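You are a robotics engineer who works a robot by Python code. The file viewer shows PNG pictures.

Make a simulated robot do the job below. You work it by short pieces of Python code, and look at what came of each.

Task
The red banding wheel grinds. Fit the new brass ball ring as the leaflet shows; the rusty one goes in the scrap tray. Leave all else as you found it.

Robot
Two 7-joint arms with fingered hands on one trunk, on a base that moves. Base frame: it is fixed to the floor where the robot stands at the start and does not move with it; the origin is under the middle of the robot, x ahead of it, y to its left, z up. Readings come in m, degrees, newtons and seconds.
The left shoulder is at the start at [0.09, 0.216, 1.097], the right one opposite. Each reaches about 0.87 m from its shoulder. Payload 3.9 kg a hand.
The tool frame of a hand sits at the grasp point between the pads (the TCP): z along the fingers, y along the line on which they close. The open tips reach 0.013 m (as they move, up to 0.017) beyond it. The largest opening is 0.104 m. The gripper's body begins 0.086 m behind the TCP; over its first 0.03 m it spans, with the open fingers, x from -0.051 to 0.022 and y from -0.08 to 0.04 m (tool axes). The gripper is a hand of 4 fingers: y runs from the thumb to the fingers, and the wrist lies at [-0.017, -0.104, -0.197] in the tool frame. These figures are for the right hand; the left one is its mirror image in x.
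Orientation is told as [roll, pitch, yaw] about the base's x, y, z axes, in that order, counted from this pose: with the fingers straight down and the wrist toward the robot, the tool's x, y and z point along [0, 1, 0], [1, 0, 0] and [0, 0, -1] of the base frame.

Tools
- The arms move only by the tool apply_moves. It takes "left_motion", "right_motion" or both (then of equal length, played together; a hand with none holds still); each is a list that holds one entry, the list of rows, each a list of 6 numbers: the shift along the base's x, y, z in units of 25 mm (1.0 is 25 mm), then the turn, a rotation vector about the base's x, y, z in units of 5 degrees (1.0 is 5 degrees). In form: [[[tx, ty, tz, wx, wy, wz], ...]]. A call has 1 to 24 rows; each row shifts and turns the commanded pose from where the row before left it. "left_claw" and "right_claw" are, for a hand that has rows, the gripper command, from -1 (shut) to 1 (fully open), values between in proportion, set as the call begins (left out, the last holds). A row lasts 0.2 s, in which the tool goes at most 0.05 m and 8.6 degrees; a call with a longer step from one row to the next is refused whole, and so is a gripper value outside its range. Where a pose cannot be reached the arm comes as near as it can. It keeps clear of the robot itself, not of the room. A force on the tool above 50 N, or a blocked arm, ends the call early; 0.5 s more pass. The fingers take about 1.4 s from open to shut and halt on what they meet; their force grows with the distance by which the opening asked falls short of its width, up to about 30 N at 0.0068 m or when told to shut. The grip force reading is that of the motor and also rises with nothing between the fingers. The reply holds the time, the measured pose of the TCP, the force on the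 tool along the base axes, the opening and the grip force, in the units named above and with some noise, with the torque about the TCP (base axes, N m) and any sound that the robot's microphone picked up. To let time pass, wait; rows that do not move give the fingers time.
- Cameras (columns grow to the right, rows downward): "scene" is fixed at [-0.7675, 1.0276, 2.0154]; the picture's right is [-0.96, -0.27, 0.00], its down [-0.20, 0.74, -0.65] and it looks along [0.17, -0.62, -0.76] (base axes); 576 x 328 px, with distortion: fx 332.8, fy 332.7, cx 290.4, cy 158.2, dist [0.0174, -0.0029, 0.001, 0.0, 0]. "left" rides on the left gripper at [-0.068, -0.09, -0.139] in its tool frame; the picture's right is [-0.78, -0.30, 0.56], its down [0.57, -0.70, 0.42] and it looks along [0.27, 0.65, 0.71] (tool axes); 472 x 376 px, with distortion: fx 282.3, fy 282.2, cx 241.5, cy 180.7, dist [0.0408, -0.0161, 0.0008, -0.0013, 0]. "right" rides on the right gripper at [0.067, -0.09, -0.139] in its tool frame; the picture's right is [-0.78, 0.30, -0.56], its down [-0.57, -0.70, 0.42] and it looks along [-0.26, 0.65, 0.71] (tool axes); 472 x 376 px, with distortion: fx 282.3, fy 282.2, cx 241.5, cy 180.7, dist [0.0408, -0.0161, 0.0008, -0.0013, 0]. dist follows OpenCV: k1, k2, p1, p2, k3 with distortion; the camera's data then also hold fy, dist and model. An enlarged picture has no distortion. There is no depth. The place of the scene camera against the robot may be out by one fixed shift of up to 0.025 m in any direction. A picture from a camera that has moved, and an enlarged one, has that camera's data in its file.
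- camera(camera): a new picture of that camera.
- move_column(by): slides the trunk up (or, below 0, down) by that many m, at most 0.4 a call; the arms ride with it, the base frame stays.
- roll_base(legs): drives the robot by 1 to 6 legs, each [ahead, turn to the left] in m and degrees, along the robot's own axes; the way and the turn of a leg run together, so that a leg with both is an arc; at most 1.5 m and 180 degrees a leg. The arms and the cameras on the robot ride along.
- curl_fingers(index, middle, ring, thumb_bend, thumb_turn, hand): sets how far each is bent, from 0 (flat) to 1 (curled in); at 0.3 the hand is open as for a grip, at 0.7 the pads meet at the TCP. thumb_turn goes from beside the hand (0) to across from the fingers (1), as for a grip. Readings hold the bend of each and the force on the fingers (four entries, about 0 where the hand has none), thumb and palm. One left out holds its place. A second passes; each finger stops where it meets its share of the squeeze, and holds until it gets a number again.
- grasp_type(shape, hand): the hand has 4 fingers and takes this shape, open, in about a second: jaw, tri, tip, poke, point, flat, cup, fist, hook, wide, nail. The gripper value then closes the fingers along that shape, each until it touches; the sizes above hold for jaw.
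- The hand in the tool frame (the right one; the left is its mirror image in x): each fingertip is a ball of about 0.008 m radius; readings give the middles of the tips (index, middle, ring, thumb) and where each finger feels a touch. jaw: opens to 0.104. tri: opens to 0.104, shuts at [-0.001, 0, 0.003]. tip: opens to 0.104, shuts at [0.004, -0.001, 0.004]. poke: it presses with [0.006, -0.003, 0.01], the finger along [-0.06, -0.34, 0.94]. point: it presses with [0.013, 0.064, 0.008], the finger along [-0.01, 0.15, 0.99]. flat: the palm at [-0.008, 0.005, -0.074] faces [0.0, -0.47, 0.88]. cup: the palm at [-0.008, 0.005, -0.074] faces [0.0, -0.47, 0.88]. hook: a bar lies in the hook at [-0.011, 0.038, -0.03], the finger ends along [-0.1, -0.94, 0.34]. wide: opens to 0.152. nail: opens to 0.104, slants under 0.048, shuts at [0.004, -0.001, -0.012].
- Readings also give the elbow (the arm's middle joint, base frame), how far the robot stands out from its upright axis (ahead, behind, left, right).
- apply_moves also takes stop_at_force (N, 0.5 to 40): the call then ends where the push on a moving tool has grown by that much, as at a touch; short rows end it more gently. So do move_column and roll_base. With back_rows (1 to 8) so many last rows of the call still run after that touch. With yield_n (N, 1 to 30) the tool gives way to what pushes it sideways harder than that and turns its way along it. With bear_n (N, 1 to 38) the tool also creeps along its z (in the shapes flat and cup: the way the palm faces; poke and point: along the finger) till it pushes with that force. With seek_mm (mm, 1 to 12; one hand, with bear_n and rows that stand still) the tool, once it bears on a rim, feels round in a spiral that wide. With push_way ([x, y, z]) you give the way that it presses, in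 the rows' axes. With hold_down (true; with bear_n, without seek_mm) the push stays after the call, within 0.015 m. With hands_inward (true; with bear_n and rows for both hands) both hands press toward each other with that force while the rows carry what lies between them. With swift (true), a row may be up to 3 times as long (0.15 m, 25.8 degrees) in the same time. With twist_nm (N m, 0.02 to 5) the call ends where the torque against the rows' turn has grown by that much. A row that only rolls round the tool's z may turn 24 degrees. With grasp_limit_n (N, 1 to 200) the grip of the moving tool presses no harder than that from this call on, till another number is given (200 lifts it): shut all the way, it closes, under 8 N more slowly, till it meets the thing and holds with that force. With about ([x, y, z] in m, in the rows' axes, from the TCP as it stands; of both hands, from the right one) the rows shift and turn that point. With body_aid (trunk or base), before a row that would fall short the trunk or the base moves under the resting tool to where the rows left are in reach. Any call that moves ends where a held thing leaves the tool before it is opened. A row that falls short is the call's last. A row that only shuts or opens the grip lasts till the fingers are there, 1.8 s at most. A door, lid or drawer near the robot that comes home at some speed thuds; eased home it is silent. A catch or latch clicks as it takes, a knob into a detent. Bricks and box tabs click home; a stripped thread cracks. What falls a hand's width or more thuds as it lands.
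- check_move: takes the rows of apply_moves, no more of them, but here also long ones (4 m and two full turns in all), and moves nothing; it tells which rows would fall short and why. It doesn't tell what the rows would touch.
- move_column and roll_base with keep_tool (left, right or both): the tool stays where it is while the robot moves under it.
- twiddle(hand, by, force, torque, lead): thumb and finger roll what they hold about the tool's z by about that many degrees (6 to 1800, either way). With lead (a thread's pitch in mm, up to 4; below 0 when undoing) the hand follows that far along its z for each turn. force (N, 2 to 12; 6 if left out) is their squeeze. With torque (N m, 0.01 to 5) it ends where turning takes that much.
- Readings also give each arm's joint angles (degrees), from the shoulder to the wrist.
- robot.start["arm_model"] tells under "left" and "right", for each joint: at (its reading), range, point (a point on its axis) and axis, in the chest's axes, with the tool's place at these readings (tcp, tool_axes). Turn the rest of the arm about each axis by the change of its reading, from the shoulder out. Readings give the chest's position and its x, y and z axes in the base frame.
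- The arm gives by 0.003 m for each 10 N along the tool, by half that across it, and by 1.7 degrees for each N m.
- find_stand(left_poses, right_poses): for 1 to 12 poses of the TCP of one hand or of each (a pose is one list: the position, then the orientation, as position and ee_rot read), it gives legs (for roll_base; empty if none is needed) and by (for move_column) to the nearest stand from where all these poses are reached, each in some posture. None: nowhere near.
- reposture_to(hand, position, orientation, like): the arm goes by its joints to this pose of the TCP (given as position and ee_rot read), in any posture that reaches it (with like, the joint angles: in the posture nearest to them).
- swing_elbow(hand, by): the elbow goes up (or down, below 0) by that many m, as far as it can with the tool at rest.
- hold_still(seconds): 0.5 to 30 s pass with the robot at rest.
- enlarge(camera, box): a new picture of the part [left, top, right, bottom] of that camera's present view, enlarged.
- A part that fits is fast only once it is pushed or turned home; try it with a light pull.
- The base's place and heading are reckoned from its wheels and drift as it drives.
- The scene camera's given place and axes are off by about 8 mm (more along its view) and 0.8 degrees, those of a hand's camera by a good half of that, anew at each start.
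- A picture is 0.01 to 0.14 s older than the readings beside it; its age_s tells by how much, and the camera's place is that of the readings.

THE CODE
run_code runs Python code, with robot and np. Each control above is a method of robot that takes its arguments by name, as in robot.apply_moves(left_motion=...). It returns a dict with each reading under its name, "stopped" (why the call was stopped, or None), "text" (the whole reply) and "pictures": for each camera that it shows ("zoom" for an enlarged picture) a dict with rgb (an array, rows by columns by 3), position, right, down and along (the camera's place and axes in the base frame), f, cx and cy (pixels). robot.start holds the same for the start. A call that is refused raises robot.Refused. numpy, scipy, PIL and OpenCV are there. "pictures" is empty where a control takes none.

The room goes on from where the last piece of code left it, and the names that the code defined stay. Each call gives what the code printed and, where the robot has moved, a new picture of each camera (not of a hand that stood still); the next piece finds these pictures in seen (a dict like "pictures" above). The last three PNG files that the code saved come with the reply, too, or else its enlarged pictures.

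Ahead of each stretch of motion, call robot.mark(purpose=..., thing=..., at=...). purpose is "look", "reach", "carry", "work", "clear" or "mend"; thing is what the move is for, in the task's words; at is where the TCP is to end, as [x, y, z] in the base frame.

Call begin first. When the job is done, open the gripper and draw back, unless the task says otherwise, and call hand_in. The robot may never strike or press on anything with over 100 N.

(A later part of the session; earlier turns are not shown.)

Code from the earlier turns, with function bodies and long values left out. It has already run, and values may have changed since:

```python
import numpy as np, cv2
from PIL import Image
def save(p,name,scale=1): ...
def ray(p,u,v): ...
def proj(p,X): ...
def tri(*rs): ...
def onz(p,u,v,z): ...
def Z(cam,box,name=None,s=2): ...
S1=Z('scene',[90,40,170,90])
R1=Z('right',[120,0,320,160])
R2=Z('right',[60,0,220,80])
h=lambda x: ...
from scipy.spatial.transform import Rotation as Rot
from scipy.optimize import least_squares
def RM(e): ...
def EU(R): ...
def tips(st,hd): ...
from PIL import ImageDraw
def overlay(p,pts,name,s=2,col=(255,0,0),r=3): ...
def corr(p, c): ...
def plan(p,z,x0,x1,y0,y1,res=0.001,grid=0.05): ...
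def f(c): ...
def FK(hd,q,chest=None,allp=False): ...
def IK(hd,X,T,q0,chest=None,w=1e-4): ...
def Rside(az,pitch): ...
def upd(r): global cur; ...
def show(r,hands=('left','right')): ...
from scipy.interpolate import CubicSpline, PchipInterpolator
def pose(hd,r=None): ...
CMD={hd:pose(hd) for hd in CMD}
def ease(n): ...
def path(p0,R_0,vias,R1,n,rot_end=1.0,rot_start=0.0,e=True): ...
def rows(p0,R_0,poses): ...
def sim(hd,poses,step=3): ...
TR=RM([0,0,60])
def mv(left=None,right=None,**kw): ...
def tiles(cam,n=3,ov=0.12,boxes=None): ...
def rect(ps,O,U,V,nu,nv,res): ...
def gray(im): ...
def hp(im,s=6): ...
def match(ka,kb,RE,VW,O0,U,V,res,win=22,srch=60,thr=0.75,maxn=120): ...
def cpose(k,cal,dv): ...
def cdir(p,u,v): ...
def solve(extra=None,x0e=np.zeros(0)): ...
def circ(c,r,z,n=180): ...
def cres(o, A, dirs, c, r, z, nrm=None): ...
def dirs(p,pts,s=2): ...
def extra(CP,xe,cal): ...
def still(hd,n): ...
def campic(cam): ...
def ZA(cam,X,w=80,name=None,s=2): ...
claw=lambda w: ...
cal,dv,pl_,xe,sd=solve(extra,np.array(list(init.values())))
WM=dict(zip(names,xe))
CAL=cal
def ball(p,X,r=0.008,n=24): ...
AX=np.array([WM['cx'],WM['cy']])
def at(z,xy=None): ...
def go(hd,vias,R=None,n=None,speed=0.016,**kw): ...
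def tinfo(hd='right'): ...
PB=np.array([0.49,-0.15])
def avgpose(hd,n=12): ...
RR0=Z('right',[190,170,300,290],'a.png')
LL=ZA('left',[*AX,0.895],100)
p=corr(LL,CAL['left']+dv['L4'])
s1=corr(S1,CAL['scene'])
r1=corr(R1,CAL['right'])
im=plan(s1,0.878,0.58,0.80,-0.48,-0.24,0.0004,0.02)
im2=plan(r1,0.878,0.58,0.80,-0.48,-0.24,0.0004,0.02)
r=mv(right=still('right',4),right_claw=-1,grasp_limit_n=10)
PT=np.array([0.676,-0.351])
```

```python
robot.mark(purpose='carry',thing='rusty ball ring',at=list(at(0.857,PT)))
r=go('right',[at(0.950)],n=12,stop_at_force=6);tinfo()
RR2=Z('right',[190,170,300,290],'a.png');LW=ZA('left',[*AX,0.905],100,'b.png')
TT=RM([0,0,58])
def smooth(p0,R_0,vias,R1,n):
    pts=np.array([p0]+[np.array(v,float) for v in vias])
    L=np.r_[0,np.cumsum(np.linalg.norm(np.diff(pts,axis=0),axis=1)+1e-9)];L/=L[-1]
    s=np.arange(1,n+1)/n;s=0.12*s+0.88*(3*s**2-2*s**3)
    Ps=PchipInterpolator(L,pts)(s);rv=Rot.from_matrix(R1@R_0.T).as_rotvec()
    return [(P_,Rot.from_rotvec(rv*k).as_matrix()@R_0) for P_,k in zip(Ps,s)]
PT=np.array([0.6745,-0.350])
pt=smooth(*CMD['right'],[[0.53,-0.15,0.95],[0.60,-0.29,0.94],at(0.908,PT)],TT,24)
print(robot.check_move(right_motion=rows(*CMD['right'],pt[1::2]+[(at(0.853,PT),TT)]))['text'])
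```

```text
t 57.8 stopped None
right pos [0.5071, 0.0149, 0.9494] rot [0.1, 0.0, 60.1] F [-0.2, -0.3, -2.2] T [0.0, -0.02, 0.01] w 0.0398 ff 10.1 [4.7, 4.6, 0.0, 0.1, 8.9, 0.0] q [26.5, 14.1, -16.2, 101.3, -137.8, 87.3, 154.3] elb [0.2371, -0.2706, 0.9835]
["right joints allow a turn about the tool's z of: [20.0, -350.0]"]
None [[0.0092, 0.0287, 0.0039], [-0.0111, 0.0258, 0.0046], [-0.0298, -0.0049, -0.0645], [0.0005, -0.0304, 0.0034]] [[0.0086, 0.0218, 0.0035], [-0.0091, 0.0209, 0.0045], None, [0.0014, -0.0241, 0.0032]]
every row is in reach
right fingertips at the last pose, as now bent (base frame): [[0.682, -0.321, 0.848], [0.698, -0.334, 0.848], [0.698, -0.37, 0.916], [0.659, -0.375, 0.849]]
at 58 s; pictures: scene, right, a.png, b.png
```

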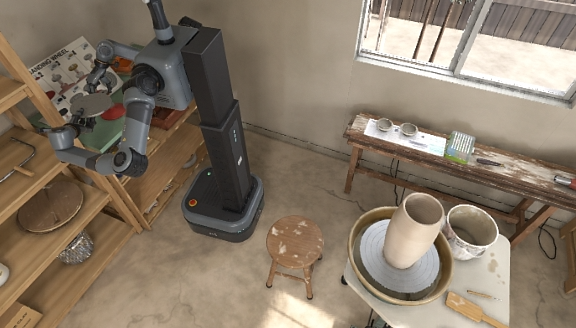

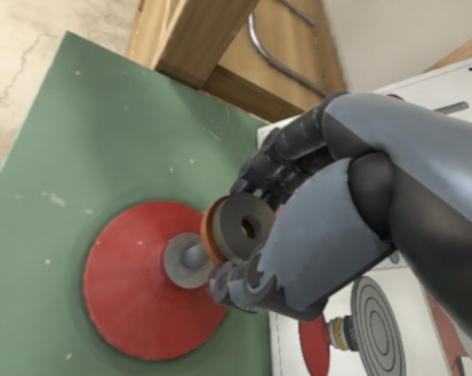

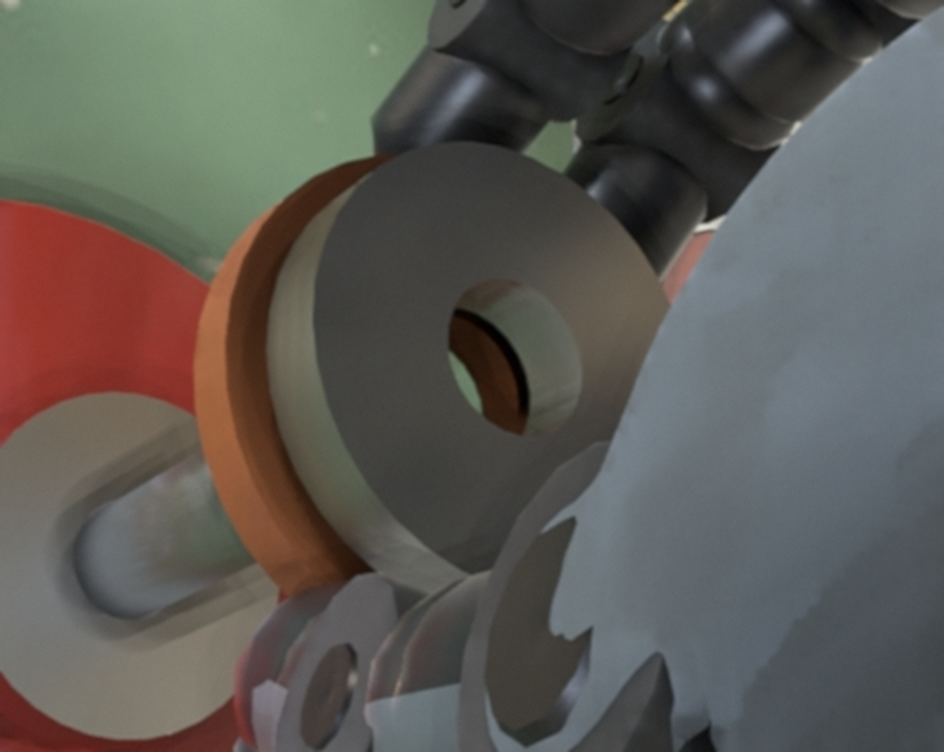

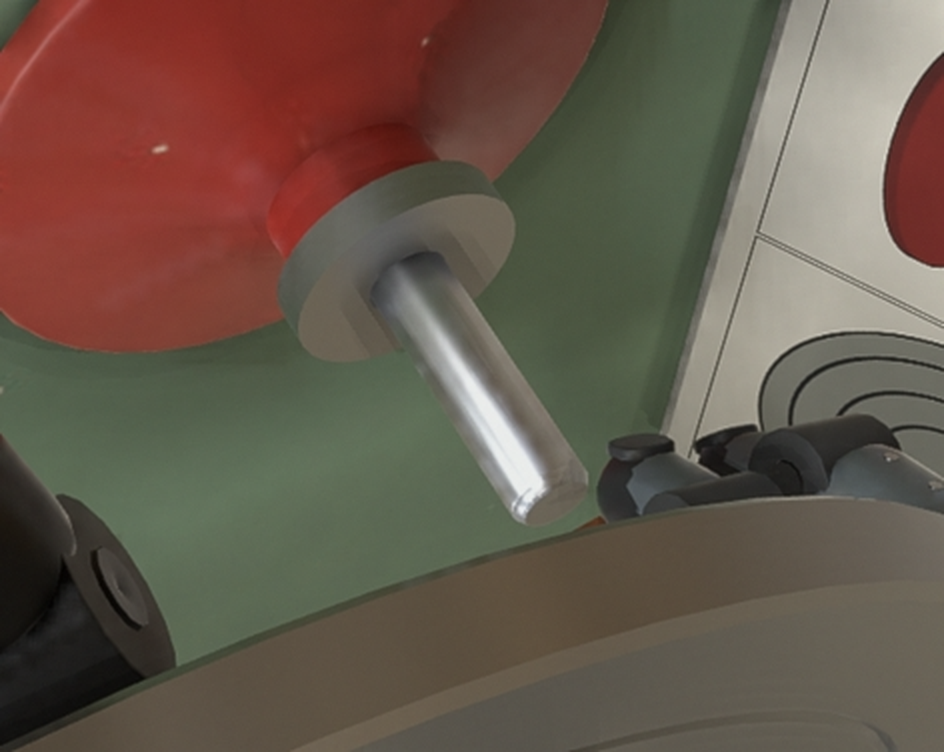

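```python
r=mv(right=pt);tinfo()
RR3=Z('right',[190,170,300,290],'a.png');RT0=Z('right',[60,100,380,376]);STt=dict(cur)
p=corr(RT0,CAL['right'])
cs=np.array([(0.614,-0.297),(0.638,-0.421),(0.741,-0.401),(0.717,-0.278),(0.614,-0.297)])
rim=np.vstack([np.c_[np.linspace(cs[i],cs[i+1],20),np.full(20,.879)] for i in range(4)])
overlay(p,np.vstack([rim,[[0.5453,-0.3718,0.8717]]]),'b.png',r=1,col=(0,255,255))
LG3=Z('left',[130,160,365,340],'c.png')
```

```text
t 63.0 stopped None
right pos [0.6739, -0.3505, 0.9075] rot [0.3, 0.1, 58.2] F [-0.2, -0.2, -1.7] T [-0.02, 0.01, 0.04] w 0.0394 ff 10.0 [4.8, 4.5, 0.0, 0.1, 8.9, 0.0] q [46.1, 36.2, 7.0, 35.4, -119.5, 83.3, 99.3] elb [0.3019, -0.3631, 1.0956]
["right joints allow a turn about the tool's z of: [60.0, -10.0]"]
None [[0.0092, 0.0287, 0.0039], [-0.0111, 0.0258, 0.0046], [-0.0298, -0.0049, -0.0645], [0.0005, -0.0304, 0.0034]] [[0.0086, 0.022, 0.0034], [-0.0096, 0.0218, 0.0037], None, [0.0009, -0.0248, 0.003]]
at 63 s; pictures: scene, right, a.png, b.png, c.png
```

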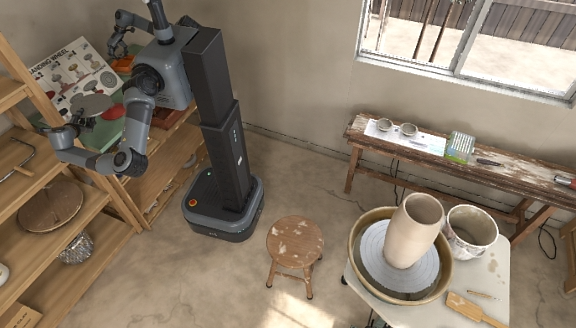

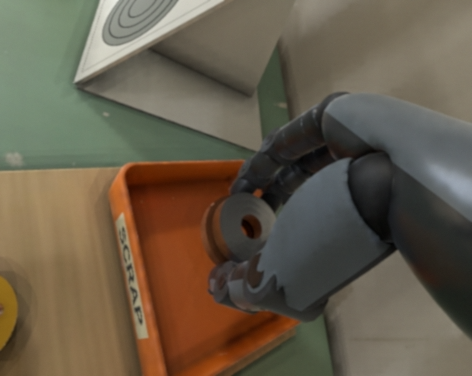

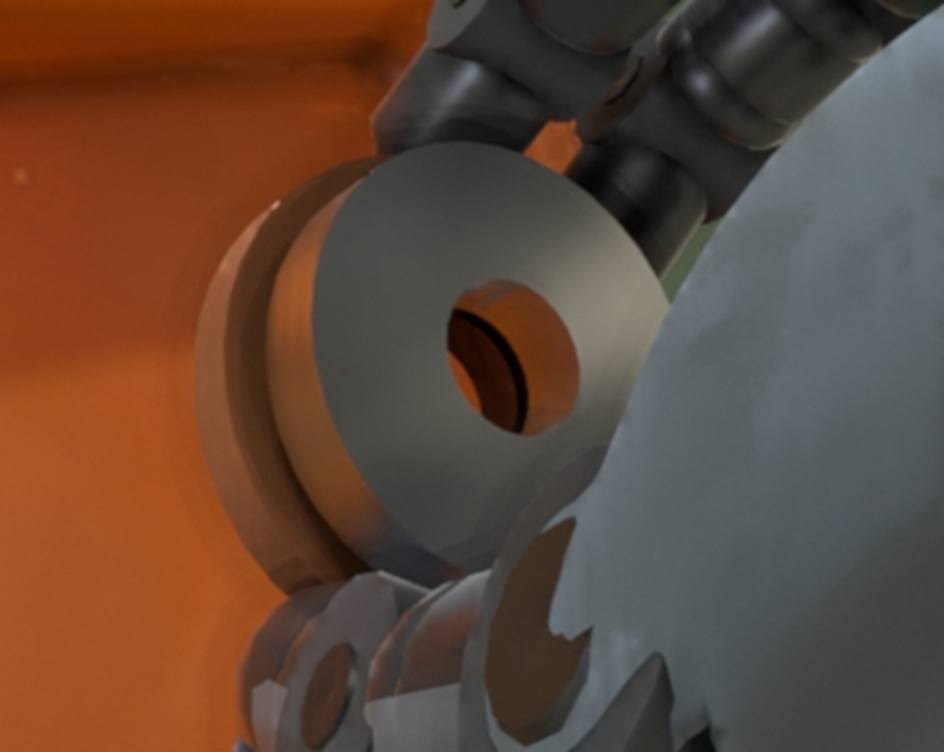

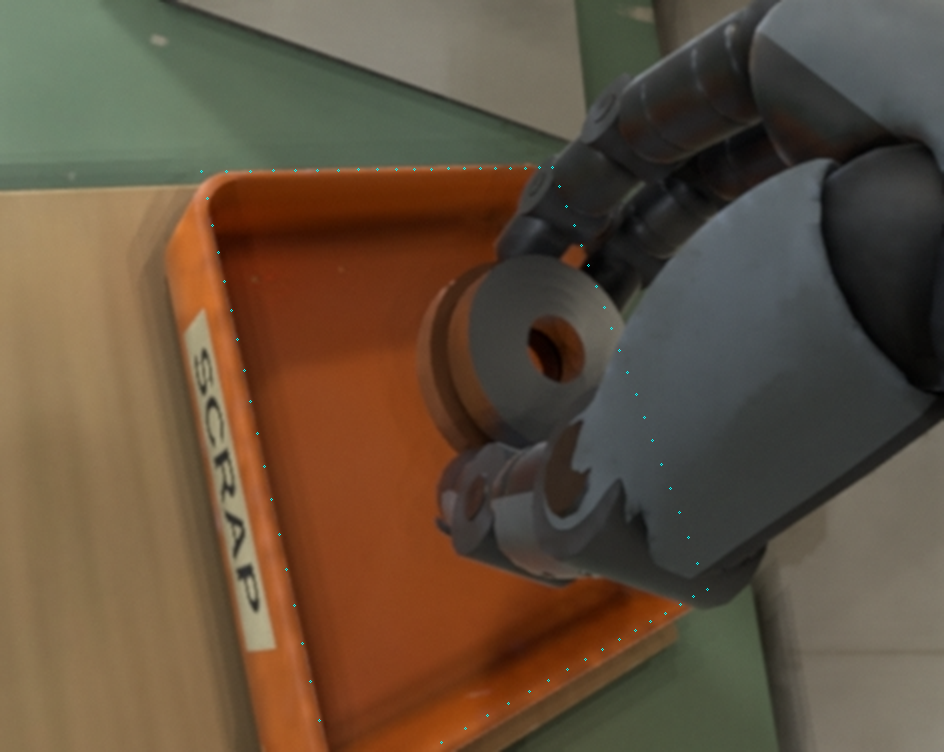

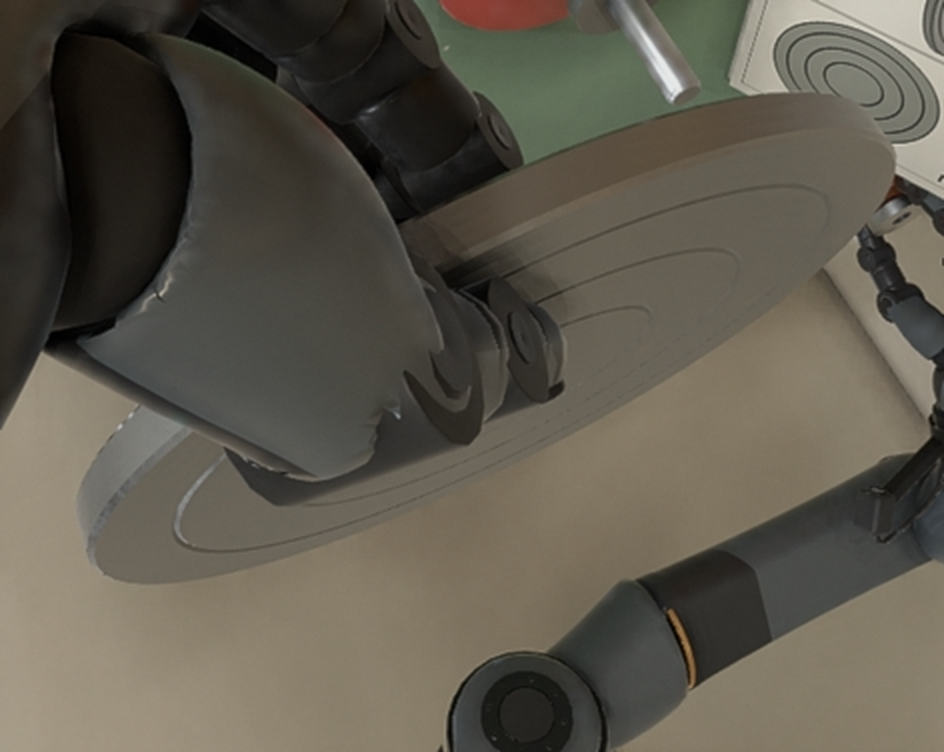

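```python
r=go('right',[at(0.850,PT)],n=12,stop_at_force=3.5);tinfo()
RR4=Z('right',[190,170,300,290],'a.png');RT1=Z('right',[60,100,380,376],'b.png')
```

```text
t 66.0 stopped stopped in row 11 (right hand): the force on the tool changed by as much as was asked; the commanded pose now lies on the row's line, as far along as the tool got
right pos [0.6744, -0.35, 0.8592] rot [0.3, 0.0, 58.2] F [0.0, 0.6, -0.2] T [-0.03, -0.03, -0.01] w 0.0388 ff 9.8 [5.0, 5.2, 0.0, 0.0, 9.2, 0.0] q [46.7, 34.4, 6.4, 27.1, -119.0, 77.8, 93.1] elb [0.309, -0.354, 1.0943]
["right joints allow a turn about the tool's z of: [60.0, 0.0]", "stopped in row 11 (right hand): the force on the tool changed by as much as was asked; the commanded pose now lies on the row's line, as far along as the tool got"]
None [[0.0092, 0.0287, 0.0039], [-0.0111, 0.0258, 0.0046], [-0.0297, -0.0042, -0.065], [-0.0005, -0.0298, 0.0033]] [[0.0088, 0.0223, 0.0044], [-0.0099, 0.0224, 0.005], None, [0.0001, -0.0227, 0.0033]]
at 66 s; pictures: scene, right, a.png, b.png
```

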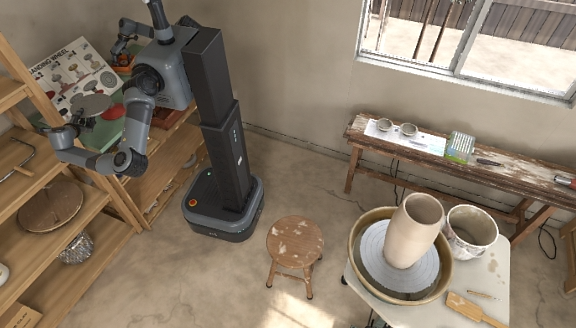

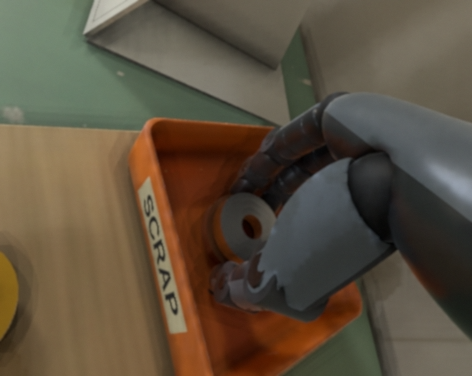

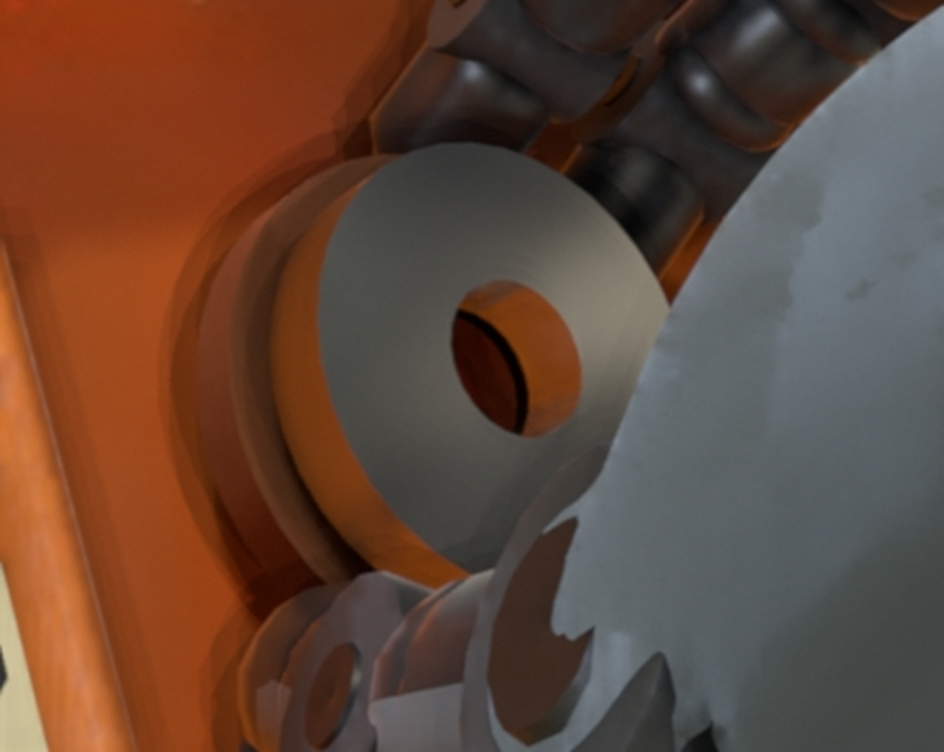

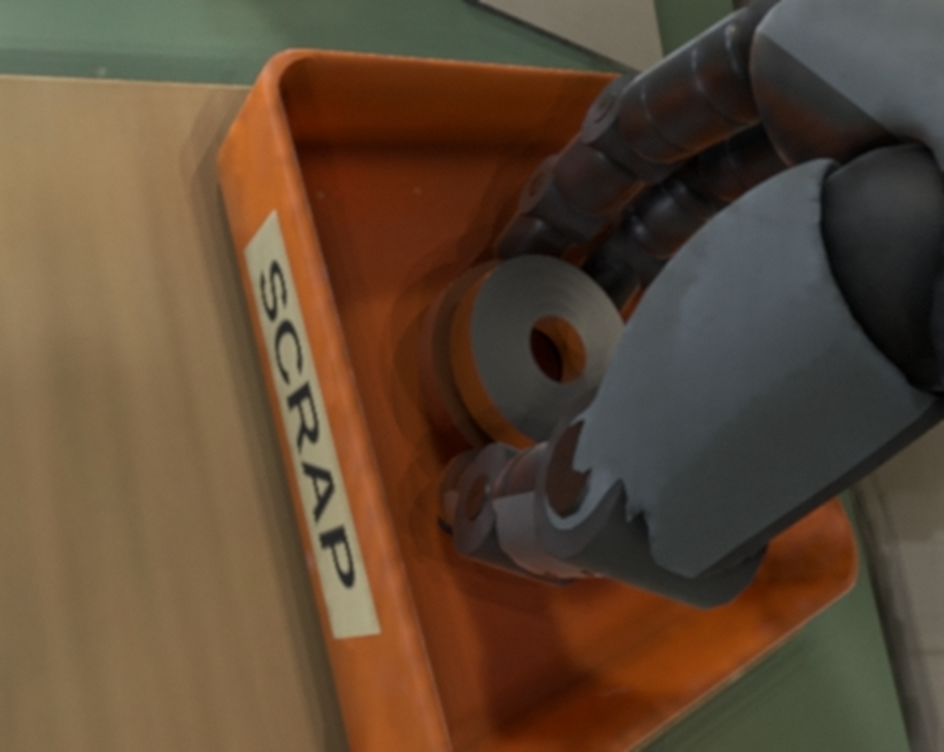

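```python
TRAYP=CMD['right'][0].copy()
CMD['right']=(CMD['right'][0],TT)
robot.mark(purpose='clear',thing='rusty ball ring',at=list(at(0.91,PT)))
r=mv(right=still('right',2),right_claw=claw(0.052));tinfo()
RR5=Z('right',[190,170,300,290],'a.png');STt2=dict(cur);save(RR4,'b.png',2)
```

```text
t 67.7 stopped None
right pos [0.675, -0.3492, 0.8593] rot [0.2, 0.0, 58.2] F [0.5, 0.1, 0.2] T [0.03, 0.0, 0.01] w 0.0532 ff 0.0 [0.7, 0.0, 0.0, 0.0, 0.0, 0.0] q [47.0, 34.4, 6.4, 26.7, -119.1, 77.7, 93.0] elb [0.309, -0.354, 1.0943]
["right joints allow a turn about the tool's z of: [60.0, 0.0]"]
[-0.22, -0.07, 0.12] [[0.0101, 0.0343, 0.0045], [-0.0105, 0.036, 0.0039], [-0.0297, -0.0079, -0.054], [0.0006, -0.0343, 0.003]] [[0.0134, 0.0349, 0.0124], None, None, None]
at 68 s; pictures: scene, right, a.png, b.png
```

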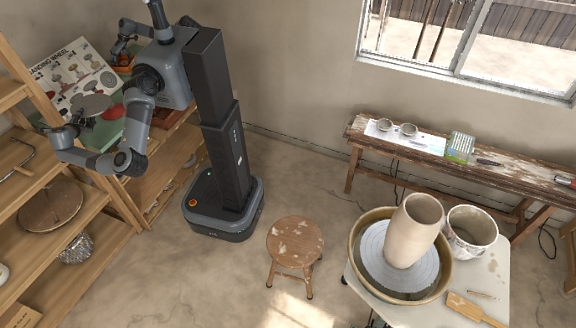

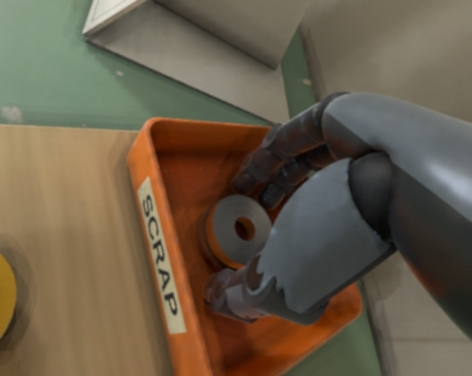

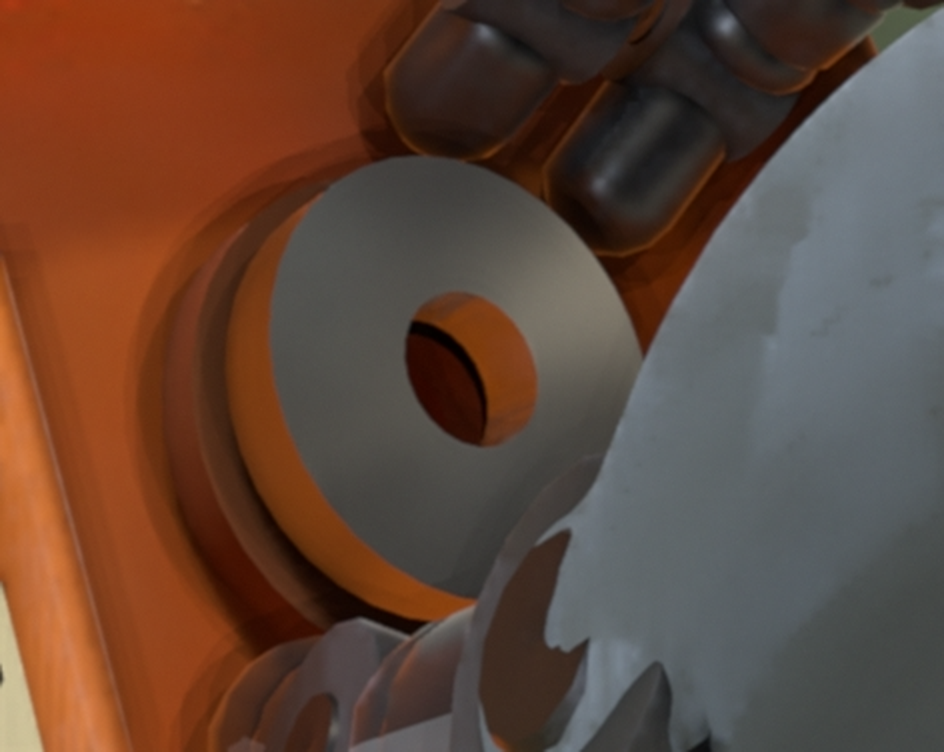

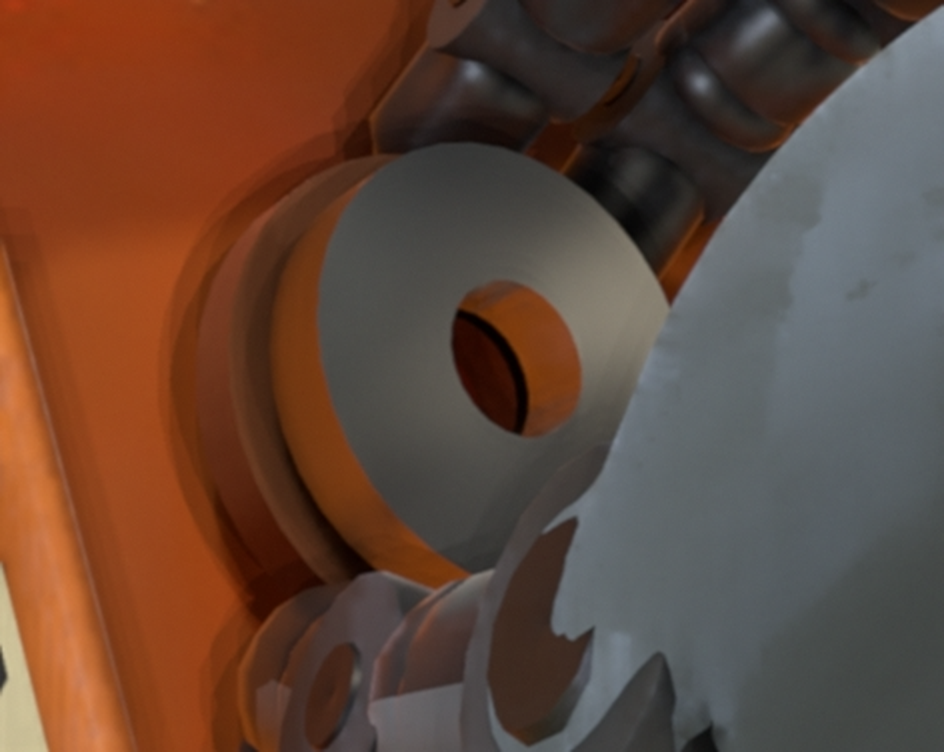

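```python
PG=np.array([0.5453,-0.3718])
robot.mark(purpose='reach',thing='new brass ball ring',at=list(at(0.866,PG)))
r=go('right',[at(0.895,PT),at(0.915,PT+(PG-PT)*0.3),at(0.912,PT+(PG-PT)*0.8),at(0.892,PG)],R=TR,n=15,hold=1)
RB0=ZA('right',[*PG,0.865],110,'a.png');STb=dict(cur)
RB00=Z('right',[190,170,300,290])
SB=Z('scene',[100,45,160,85],'b.png')
```

```text
t 71.1 stopped None
right pos [0.5461, -0.3708, 0.8914] rot [-0.1, -0.1, 60.0] F [0.1, 0.3, -0.1] T [0.01, -0.02, -0.02] w 0.0527 ff 0.0 [0.0, 0.0, 0.1, 0.1, 0.1, 0.0] q [16.0, 40.3, 12.6, 72.6, -109.6, 89.0, 106.5] elb [0.1779, -0.408, 1.0233]
["right joints allow a turn about the tool's z of: [70.0, -300.0]"]
at 71 s; pictures: scene, right, a.png, b.png
```

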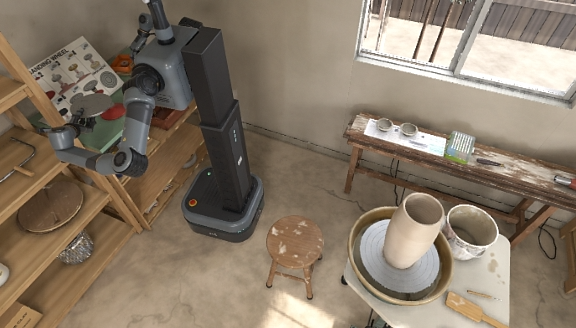

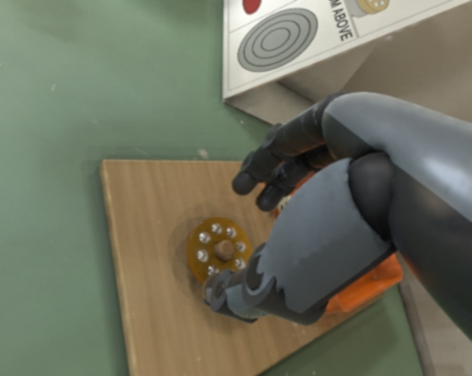

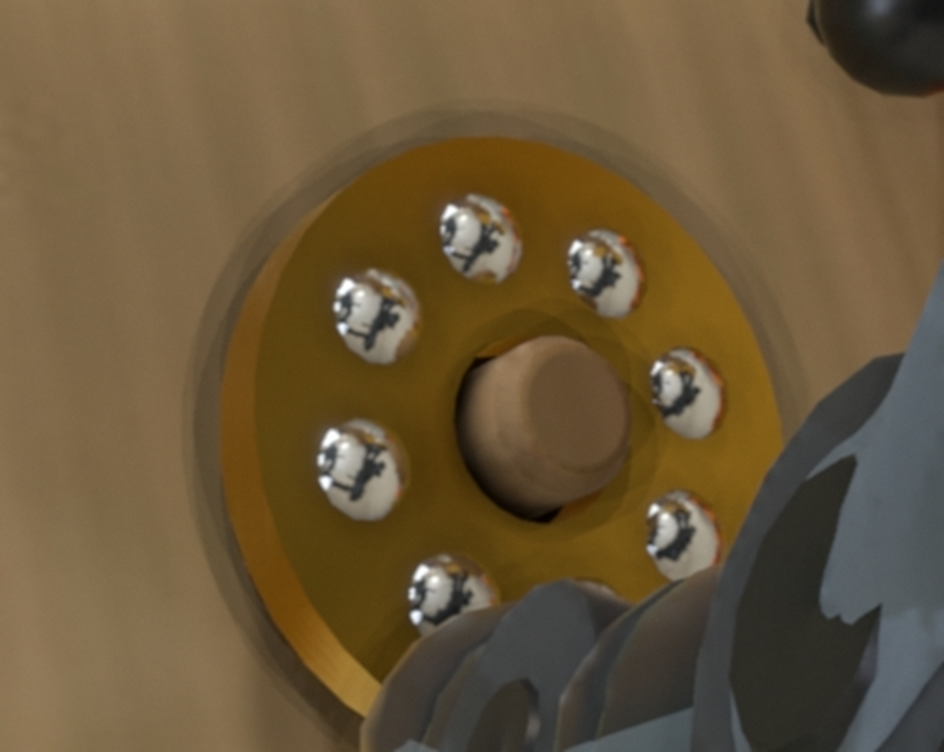

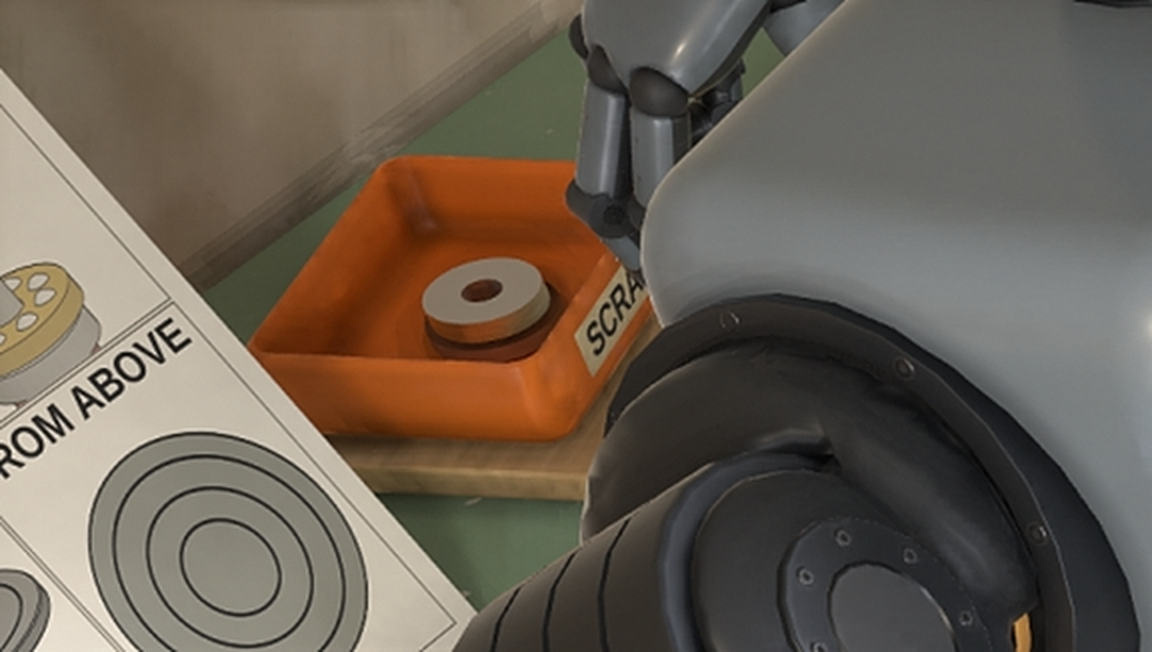

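```python
def oA(p,cam,dd=0):
    q=corr(p,CAL[cam]+dd);return np.array(q['position']),np.array([q['right'],q['down'],q['along']]).T
def fitc(obs,x0,fix=None):
    # obs: (pic,cam,pts,r,dz)
    def f(x):
        return np.concatenate([cres(*oA(p,cam),dirs(p,pts),x[:2],r,x[2]+dz)*p['f']*2 for p,cam,pts,r,dz in obs]+([[(x[2]-fix)/0.00005]] if fix else []))
    s=least_squares(f,x0,x_scale=0.001);return s.x,round(float(np.std(s.fun)),2)
top=[(340,190),(410,150),(485,137),(560,149),(630,184),(700,250),(755,340),(781,440),(275,275),(255,400),(280,530),(335,630)]
bot=[(240,310),(220,420),(240,545),(290,645),(350,710)]
print(fitc([(RB0,'right',top,WM['rr'],0),(RB0,'right',bot,WM['rr'],-0.006)],[*PG,.865]))
print(tri(ray(corr(RB0,CAL['right']),h(577),h(407)),ray(corr(R1,CAL['right']),258.5,185.5)))
# the same fit for the rusty ring as it stood on the shaft, for a check
print(fitc([(RR0,'right',[(390,157),(310,188),(255,260),(230,350),(245,460),(300,560),(380,628)],WM['rr'],0),(RR0,'right',[(225,260),(197,360),(210,470),(260,570),(340,640),(420,662)],WM['rr'],-0.006)],[*AX,.887]))
print(fitc([(RR5,'right',[(330,185),(415,156),(500,175),(570,228),(625,310),(290,245),(270,330),(290,440),(350,535),(440,590)],WM['rw'],0),(RR5,'right',[(440,293),(405,350),(430,420),(485,446),(530,415),(533,350),(495,302)],0.0074,0)],[*PT,.865]))
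im=Image.fromarray(R1['rgb'].astype(np.uint8)).crop((200,140,320,250)).resize((960,880),Image.LANCZOS)
d=ImageDraw.Draw(im)
x,_=fitc([(RB0,'right',top,WM['rr'],0),(RB0,'right',bot,WM['rr'],-0.006)],[*PG,.865])
for u,v in proj(corr(R1,CAL['right']),np.vstack([circ(x,WM['rr'],x[2],40),circ(x,WM['rr'],x[2]-.006,40)])):
    u=(u-200+.5)*8;v=(v-140+.5)*8;d.ellipse([u-2,v-2,u+2,v+2],fill=(0,255,255))
im.save('a.png')
```

```text
(array([ 0.5499, -0.3754,  0.8652]), 2.22)
(array([ 0.5533, -0.3734,  0.8671]), [0.0008631082886559851, 0.0008631082886559519])
(array([0.508 , 0.017 , 0.8865]), 2.76)
(array([ 0.6716, -0.3493,  0.8658]), 1.7)
at 71 s; pictures: a.png
```

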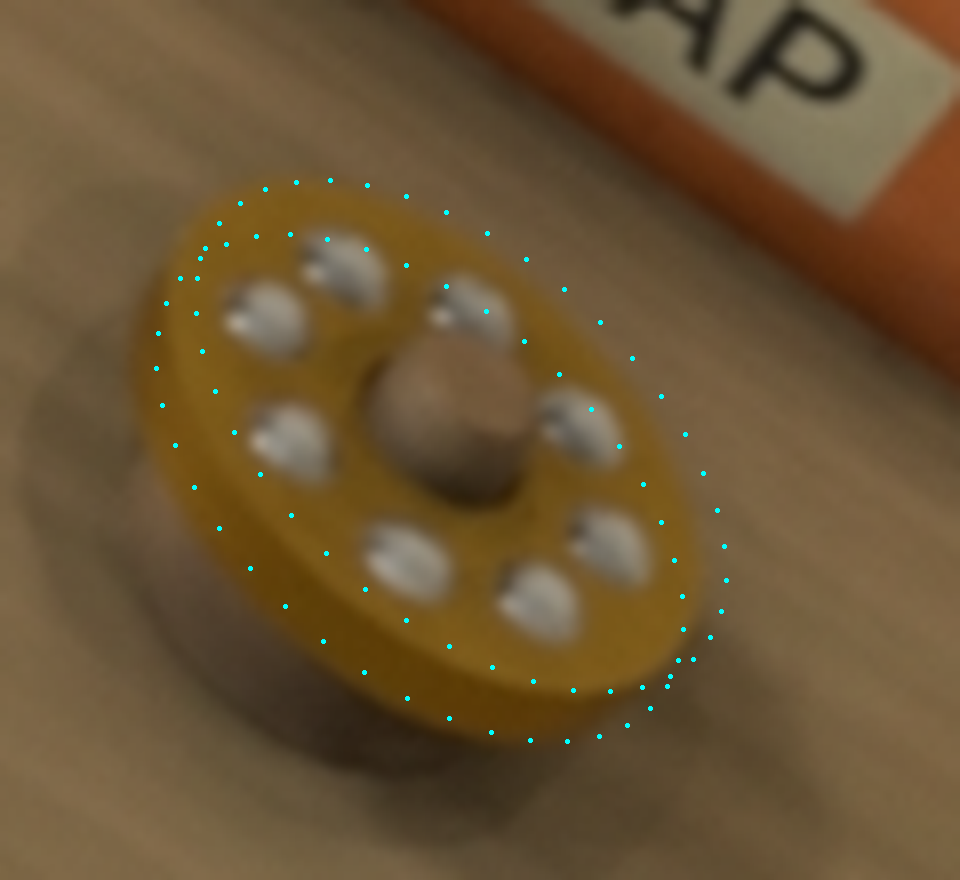

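```python
RB1=Z('right',[80,110,240,237],'a.png');save(R2,'b.png',2)
TRb=tiles('right',boxes=[[200,0,350,120],[330,0,472,113]])
save(TRb[0],'c.png',2)
```

```text
at 71 s; pictures: a.png, b.png, c.png
```

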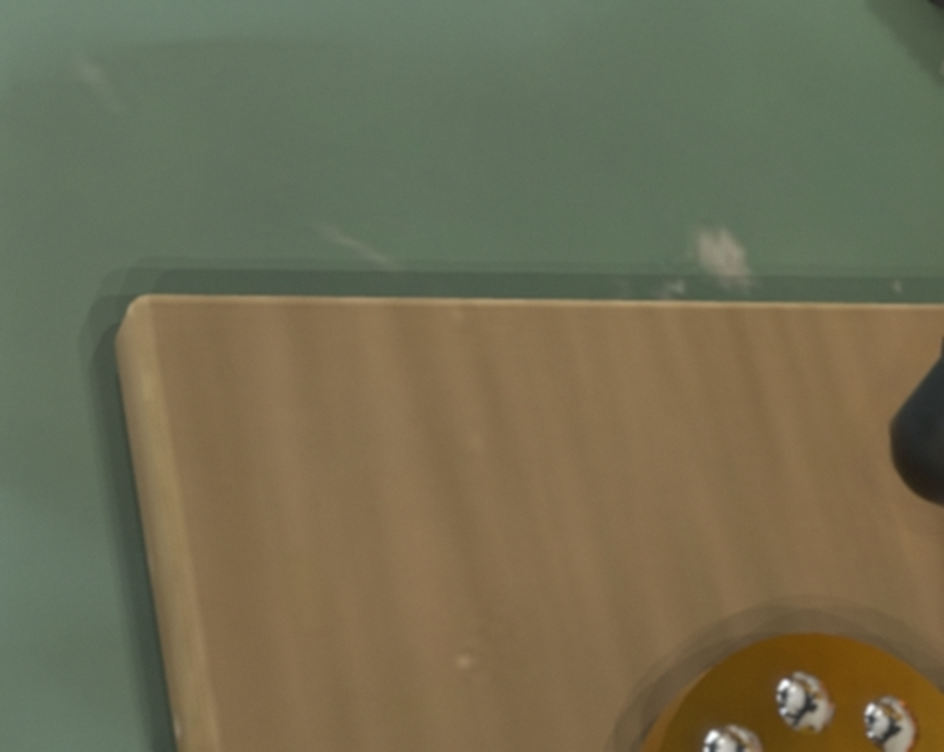

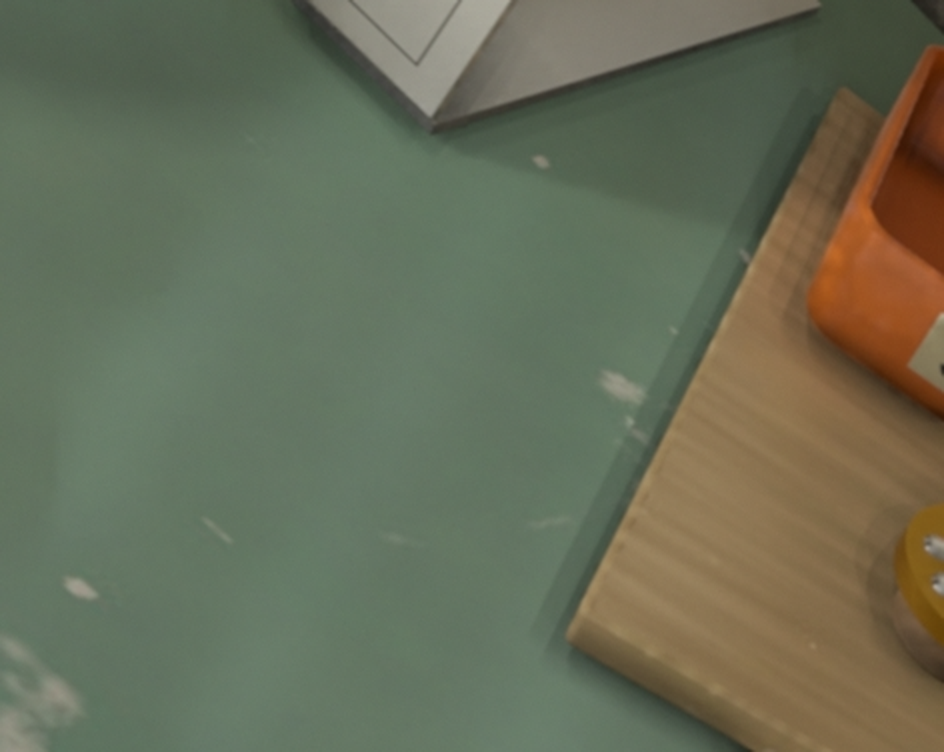

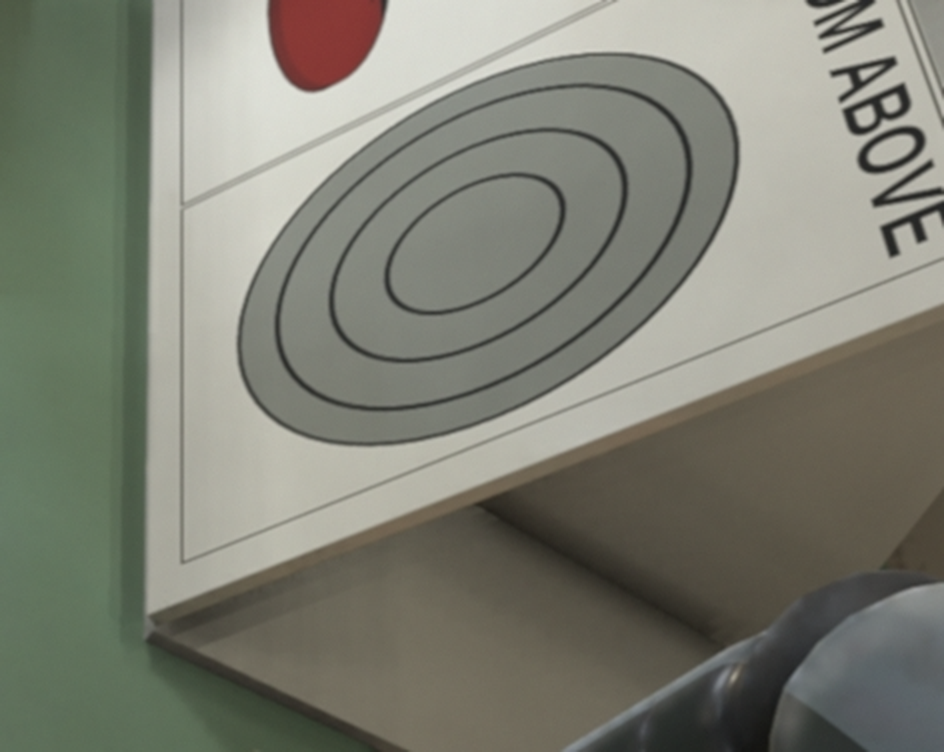

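```python
a=corr(RB1,CAL['right']);b=corr(R2,CAL['right']+dv['R0']);c_=corr(RB0,CAL['right']);e_=corr(R1,CAL['right']+dv['R0'])
for n,(p1,p2) in dict(blob=((721,255),(621,386)),speck=((897,286),(673,330)),s2=((679,287),(629,423)),board=((464,661),(813,646))).items():
    print(n,tri(ray(a,h(p1[0]),h(p1[1])),ray(b,h(p2[0]),h(p2[1]))))
bl=[(481,238),(377,316),(362,470),(685,535),(688,393),(605,274)]
b0=[(345,268),(267,320),(293,444),(408,562),(538,602),(610,547),(582,428),(472,312)]
B0=[ray(e_,u/8-.5+200,v/8-.5+140) for u,v in b0]
for u,v in bl:
    r_=ray(c_,h(u),h(v));c=[tri(r_,x) for x in B0]
    c=sorted(c,key=lambda t:t[1][0]+abs(t[0][2]-.865)*.3);print(c[0])
```

```text
blob (array([ 0.5613, -0.2761,  0.8303]), [1.984204524491492e-05, 1.9842045244659084e-05])
speck (array([ 0.5954, -0.2737,  0.8291]), [0.00013959979892965482, 0.00013959979892968864])
s2 (array([ 0.5541, -0.2829,  0.8289]), [0.00026110613981596457, 0.0002611061398158922])
board (array([ 0.5152, -0.3493,  0.8419]), [0.0001806015933928624, 0.00018060159339285966])
(array([ 0.5495, -0.3586,  0.8612]), [0.0003238395340641668, 0.00032383953406422213])
(array([ 0.5392, -0.3655,  0.8613]), [0.000325510258836558, 0.00032551025883657364])
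(array([ 0.5368, -0.3774,  0.8614]), [0.00039923196958127475, 0.000399231969581339])
(array([ 0.5657, -0.3828,  0.8613]), [0.0002987602904033094, 0.00029876029040315846])
(array([ 0.5683, -0.3709,  0.8611]), [0.0004926840922822082, 0.0004926840922821801])
(array([ 0.5612, -0.3611,  0.8613]), [0.000436206401110426, 0.00043620640111043075])
at 71 s; pictures: none, as the robot has not moved
```

```python
def f(x): return np.concatenate([cres(*oA(RB0,'right'),dirs(RB0,top),x[:2],x[2],0.861),cres(*oA(RB0,'right'),dirs(RB0,bot),x[:2],x[2],x[3])])*RB0['f']*2
s=least_squares(f,[.552,-.374,.024,.855],x_scale=.001);print(s.x,np.std(s.fun))
PG=s.x[:2].copy()
robot.mark(purpose='reach',thing='new brass ball ring',at=list(at(0.8612,PG)))
r=go('right',[at(0.88,PG),at(0.8612,PG)],n=5,hold=1,right_claw=claw(0.062))
RB2=Z('right',[190,170,300,290],'a.png');save(RR0,'b.png',2)
```

```text
[ 0.5526 -0.3743  0.0244  0.8545] 2.122728341183047
t 72.6 stopped None
right pos [0.5519, -0.3737, 0.8597] rot [0.0, -0.1, 60.0] F [-0.3, 0.1, 0.4] T [0.01, 0.0, 0.0] w 0.061 ff 0.0 [0.1, 0.0, 0.0, 0.0, 0.0, 0.0] q [16.8, 39.0, 11.1, 67.4, -110.3, 85.9, 102.6] elb [0.1829, -0.4026, 1.0195]
["right joints allow a turn about the tool's z of: [70.0, -300.0]"]
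at 73 s; pictures: scene, right, a.png, b.png
```

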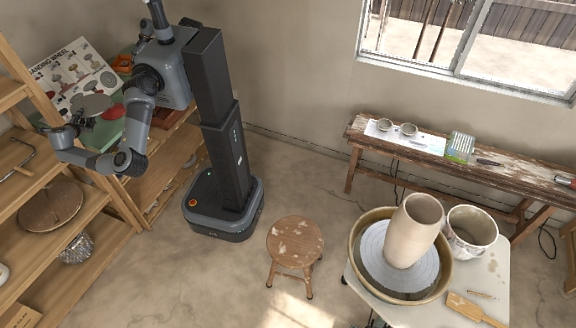

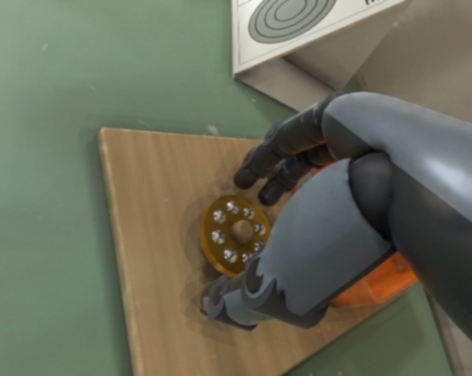

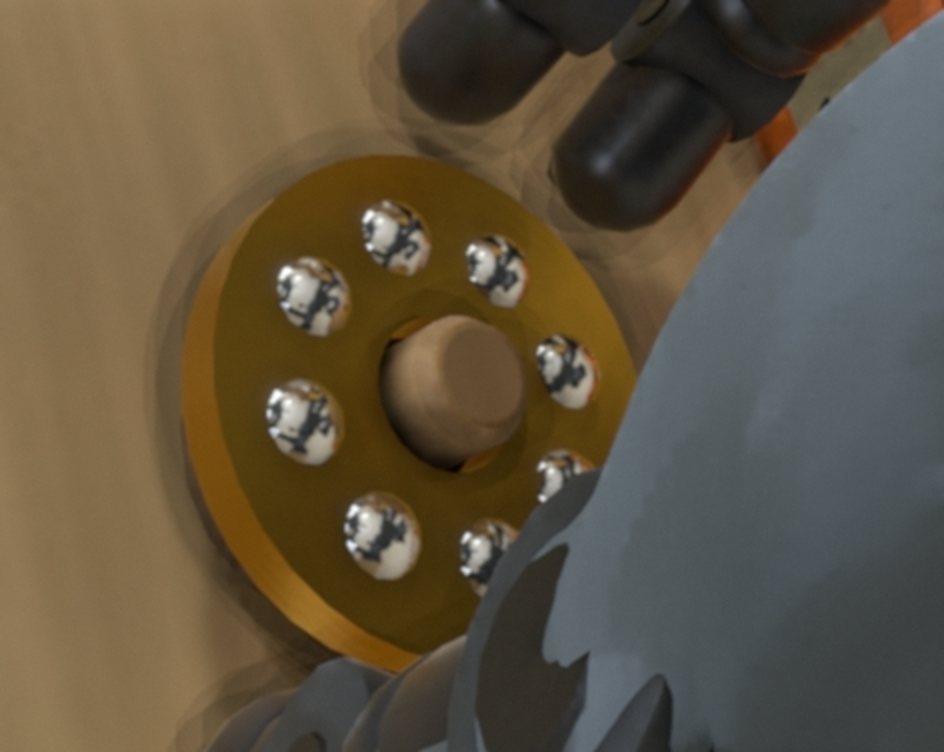

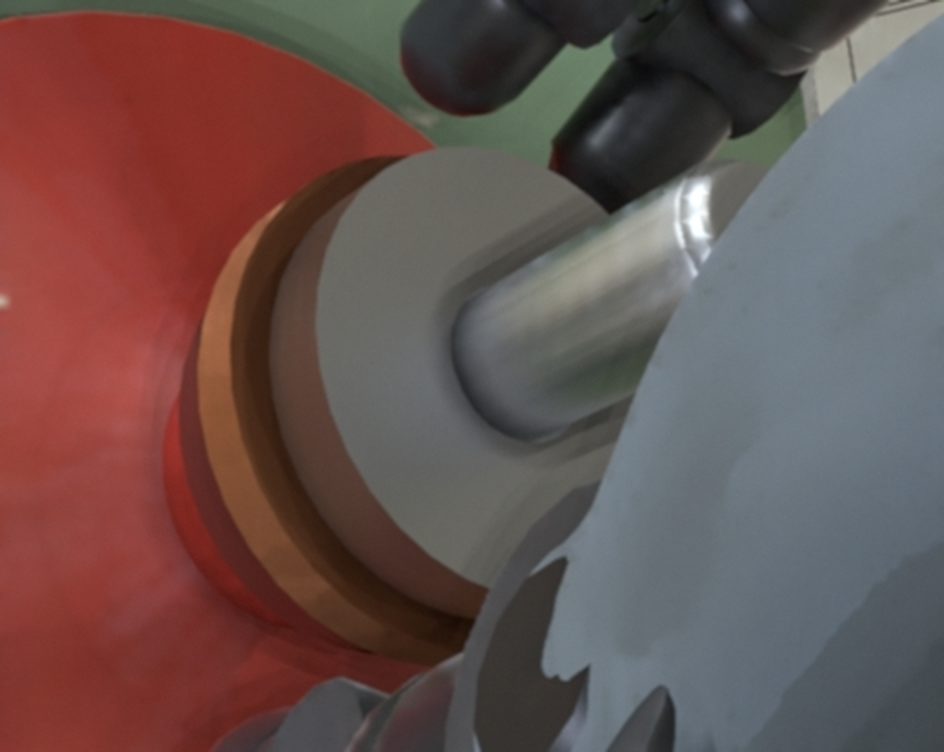

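```python
r=mv(right=still('right',4),right_claw=-1,grasp_limit_n=10);tinfo()
RB3=Z('right',[190,170,300,290],'a.png');STb3=dict(cur)
if r['right_grip_width']>0.035 and r['right_finger_force']>7:
    robot.mark(purpose='carry',thing='new brass ball ring',at=list(at(0.888)))
    r=go('right',[at(0.892,PG)],n=6,stop_at_force=6);tinfo()
    RB4=Z('right',[190,170,300,290],'b.png')
```

```text
t 75.0 stopped None
right pos [0.5518, -0.3739, 0.8597] rot [0.0, 0.0, 60.0] F [0.3, -0.1, -0.1] T [-0.01, -0.01, 0.02] w 0.039 ff 10.0 [5.3, 4.1, 0.0, 0.0, 9.4, 0.0] q [16.7, 39.0, 11.1, 67.4, -110.3, 85.9, 102.6] elb [0.1829, -0.4026, 1.0195]
["right joints allow a turn about the tool's z of: [70.0, -300.0]"]
[-0.25, -0.26, -0.16] [[0.0083, 0.0274, 0.0043], [-0.011, 0.0248, 0.0036], [-0.0299, -0.0061, -0.0634], [-0.0001, -0.0298, 0.0028]] [[0.0072, 0.0232, 0.0044], [-0.0079, 0.0193, 0.0044], None, [-0.0008, -0.0239, 0.0032]]
t 76.7 stopped None
right pos [0.553, -0.3748, 0.8919] rot [-0.1, 0.0, 60.0] F [-0.7, -0.4, 0.1] T [0.0, 0.03, -0.02] w 0.0389 ff 9.6 [5.3, 4.3, 0.1, 0.0, 9.1, 0.0] q [17.7, 40.1, 12.6, 70.4, -110.3, 89.2, 105.6] elb [0.1843, -0.4085, 1.0246]
["right joints allow a turn about the tool's z of: [70.0, -300.0]"]
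None [[0.0083, 0.0274, 0.0043], [-0.011, 0.0248, 0.0036], [-0.0296, -0.004, -0.065], [-0.0001, -0.0298, 0.0028]] [[0.0074, 0.0231, 0.0044], [-0.0077, 0.0206, 0.0044], None, [-0.0015, -0.0242, 0.0028]]
at 77 s; pictures: scene, right, a.png, b.png
```

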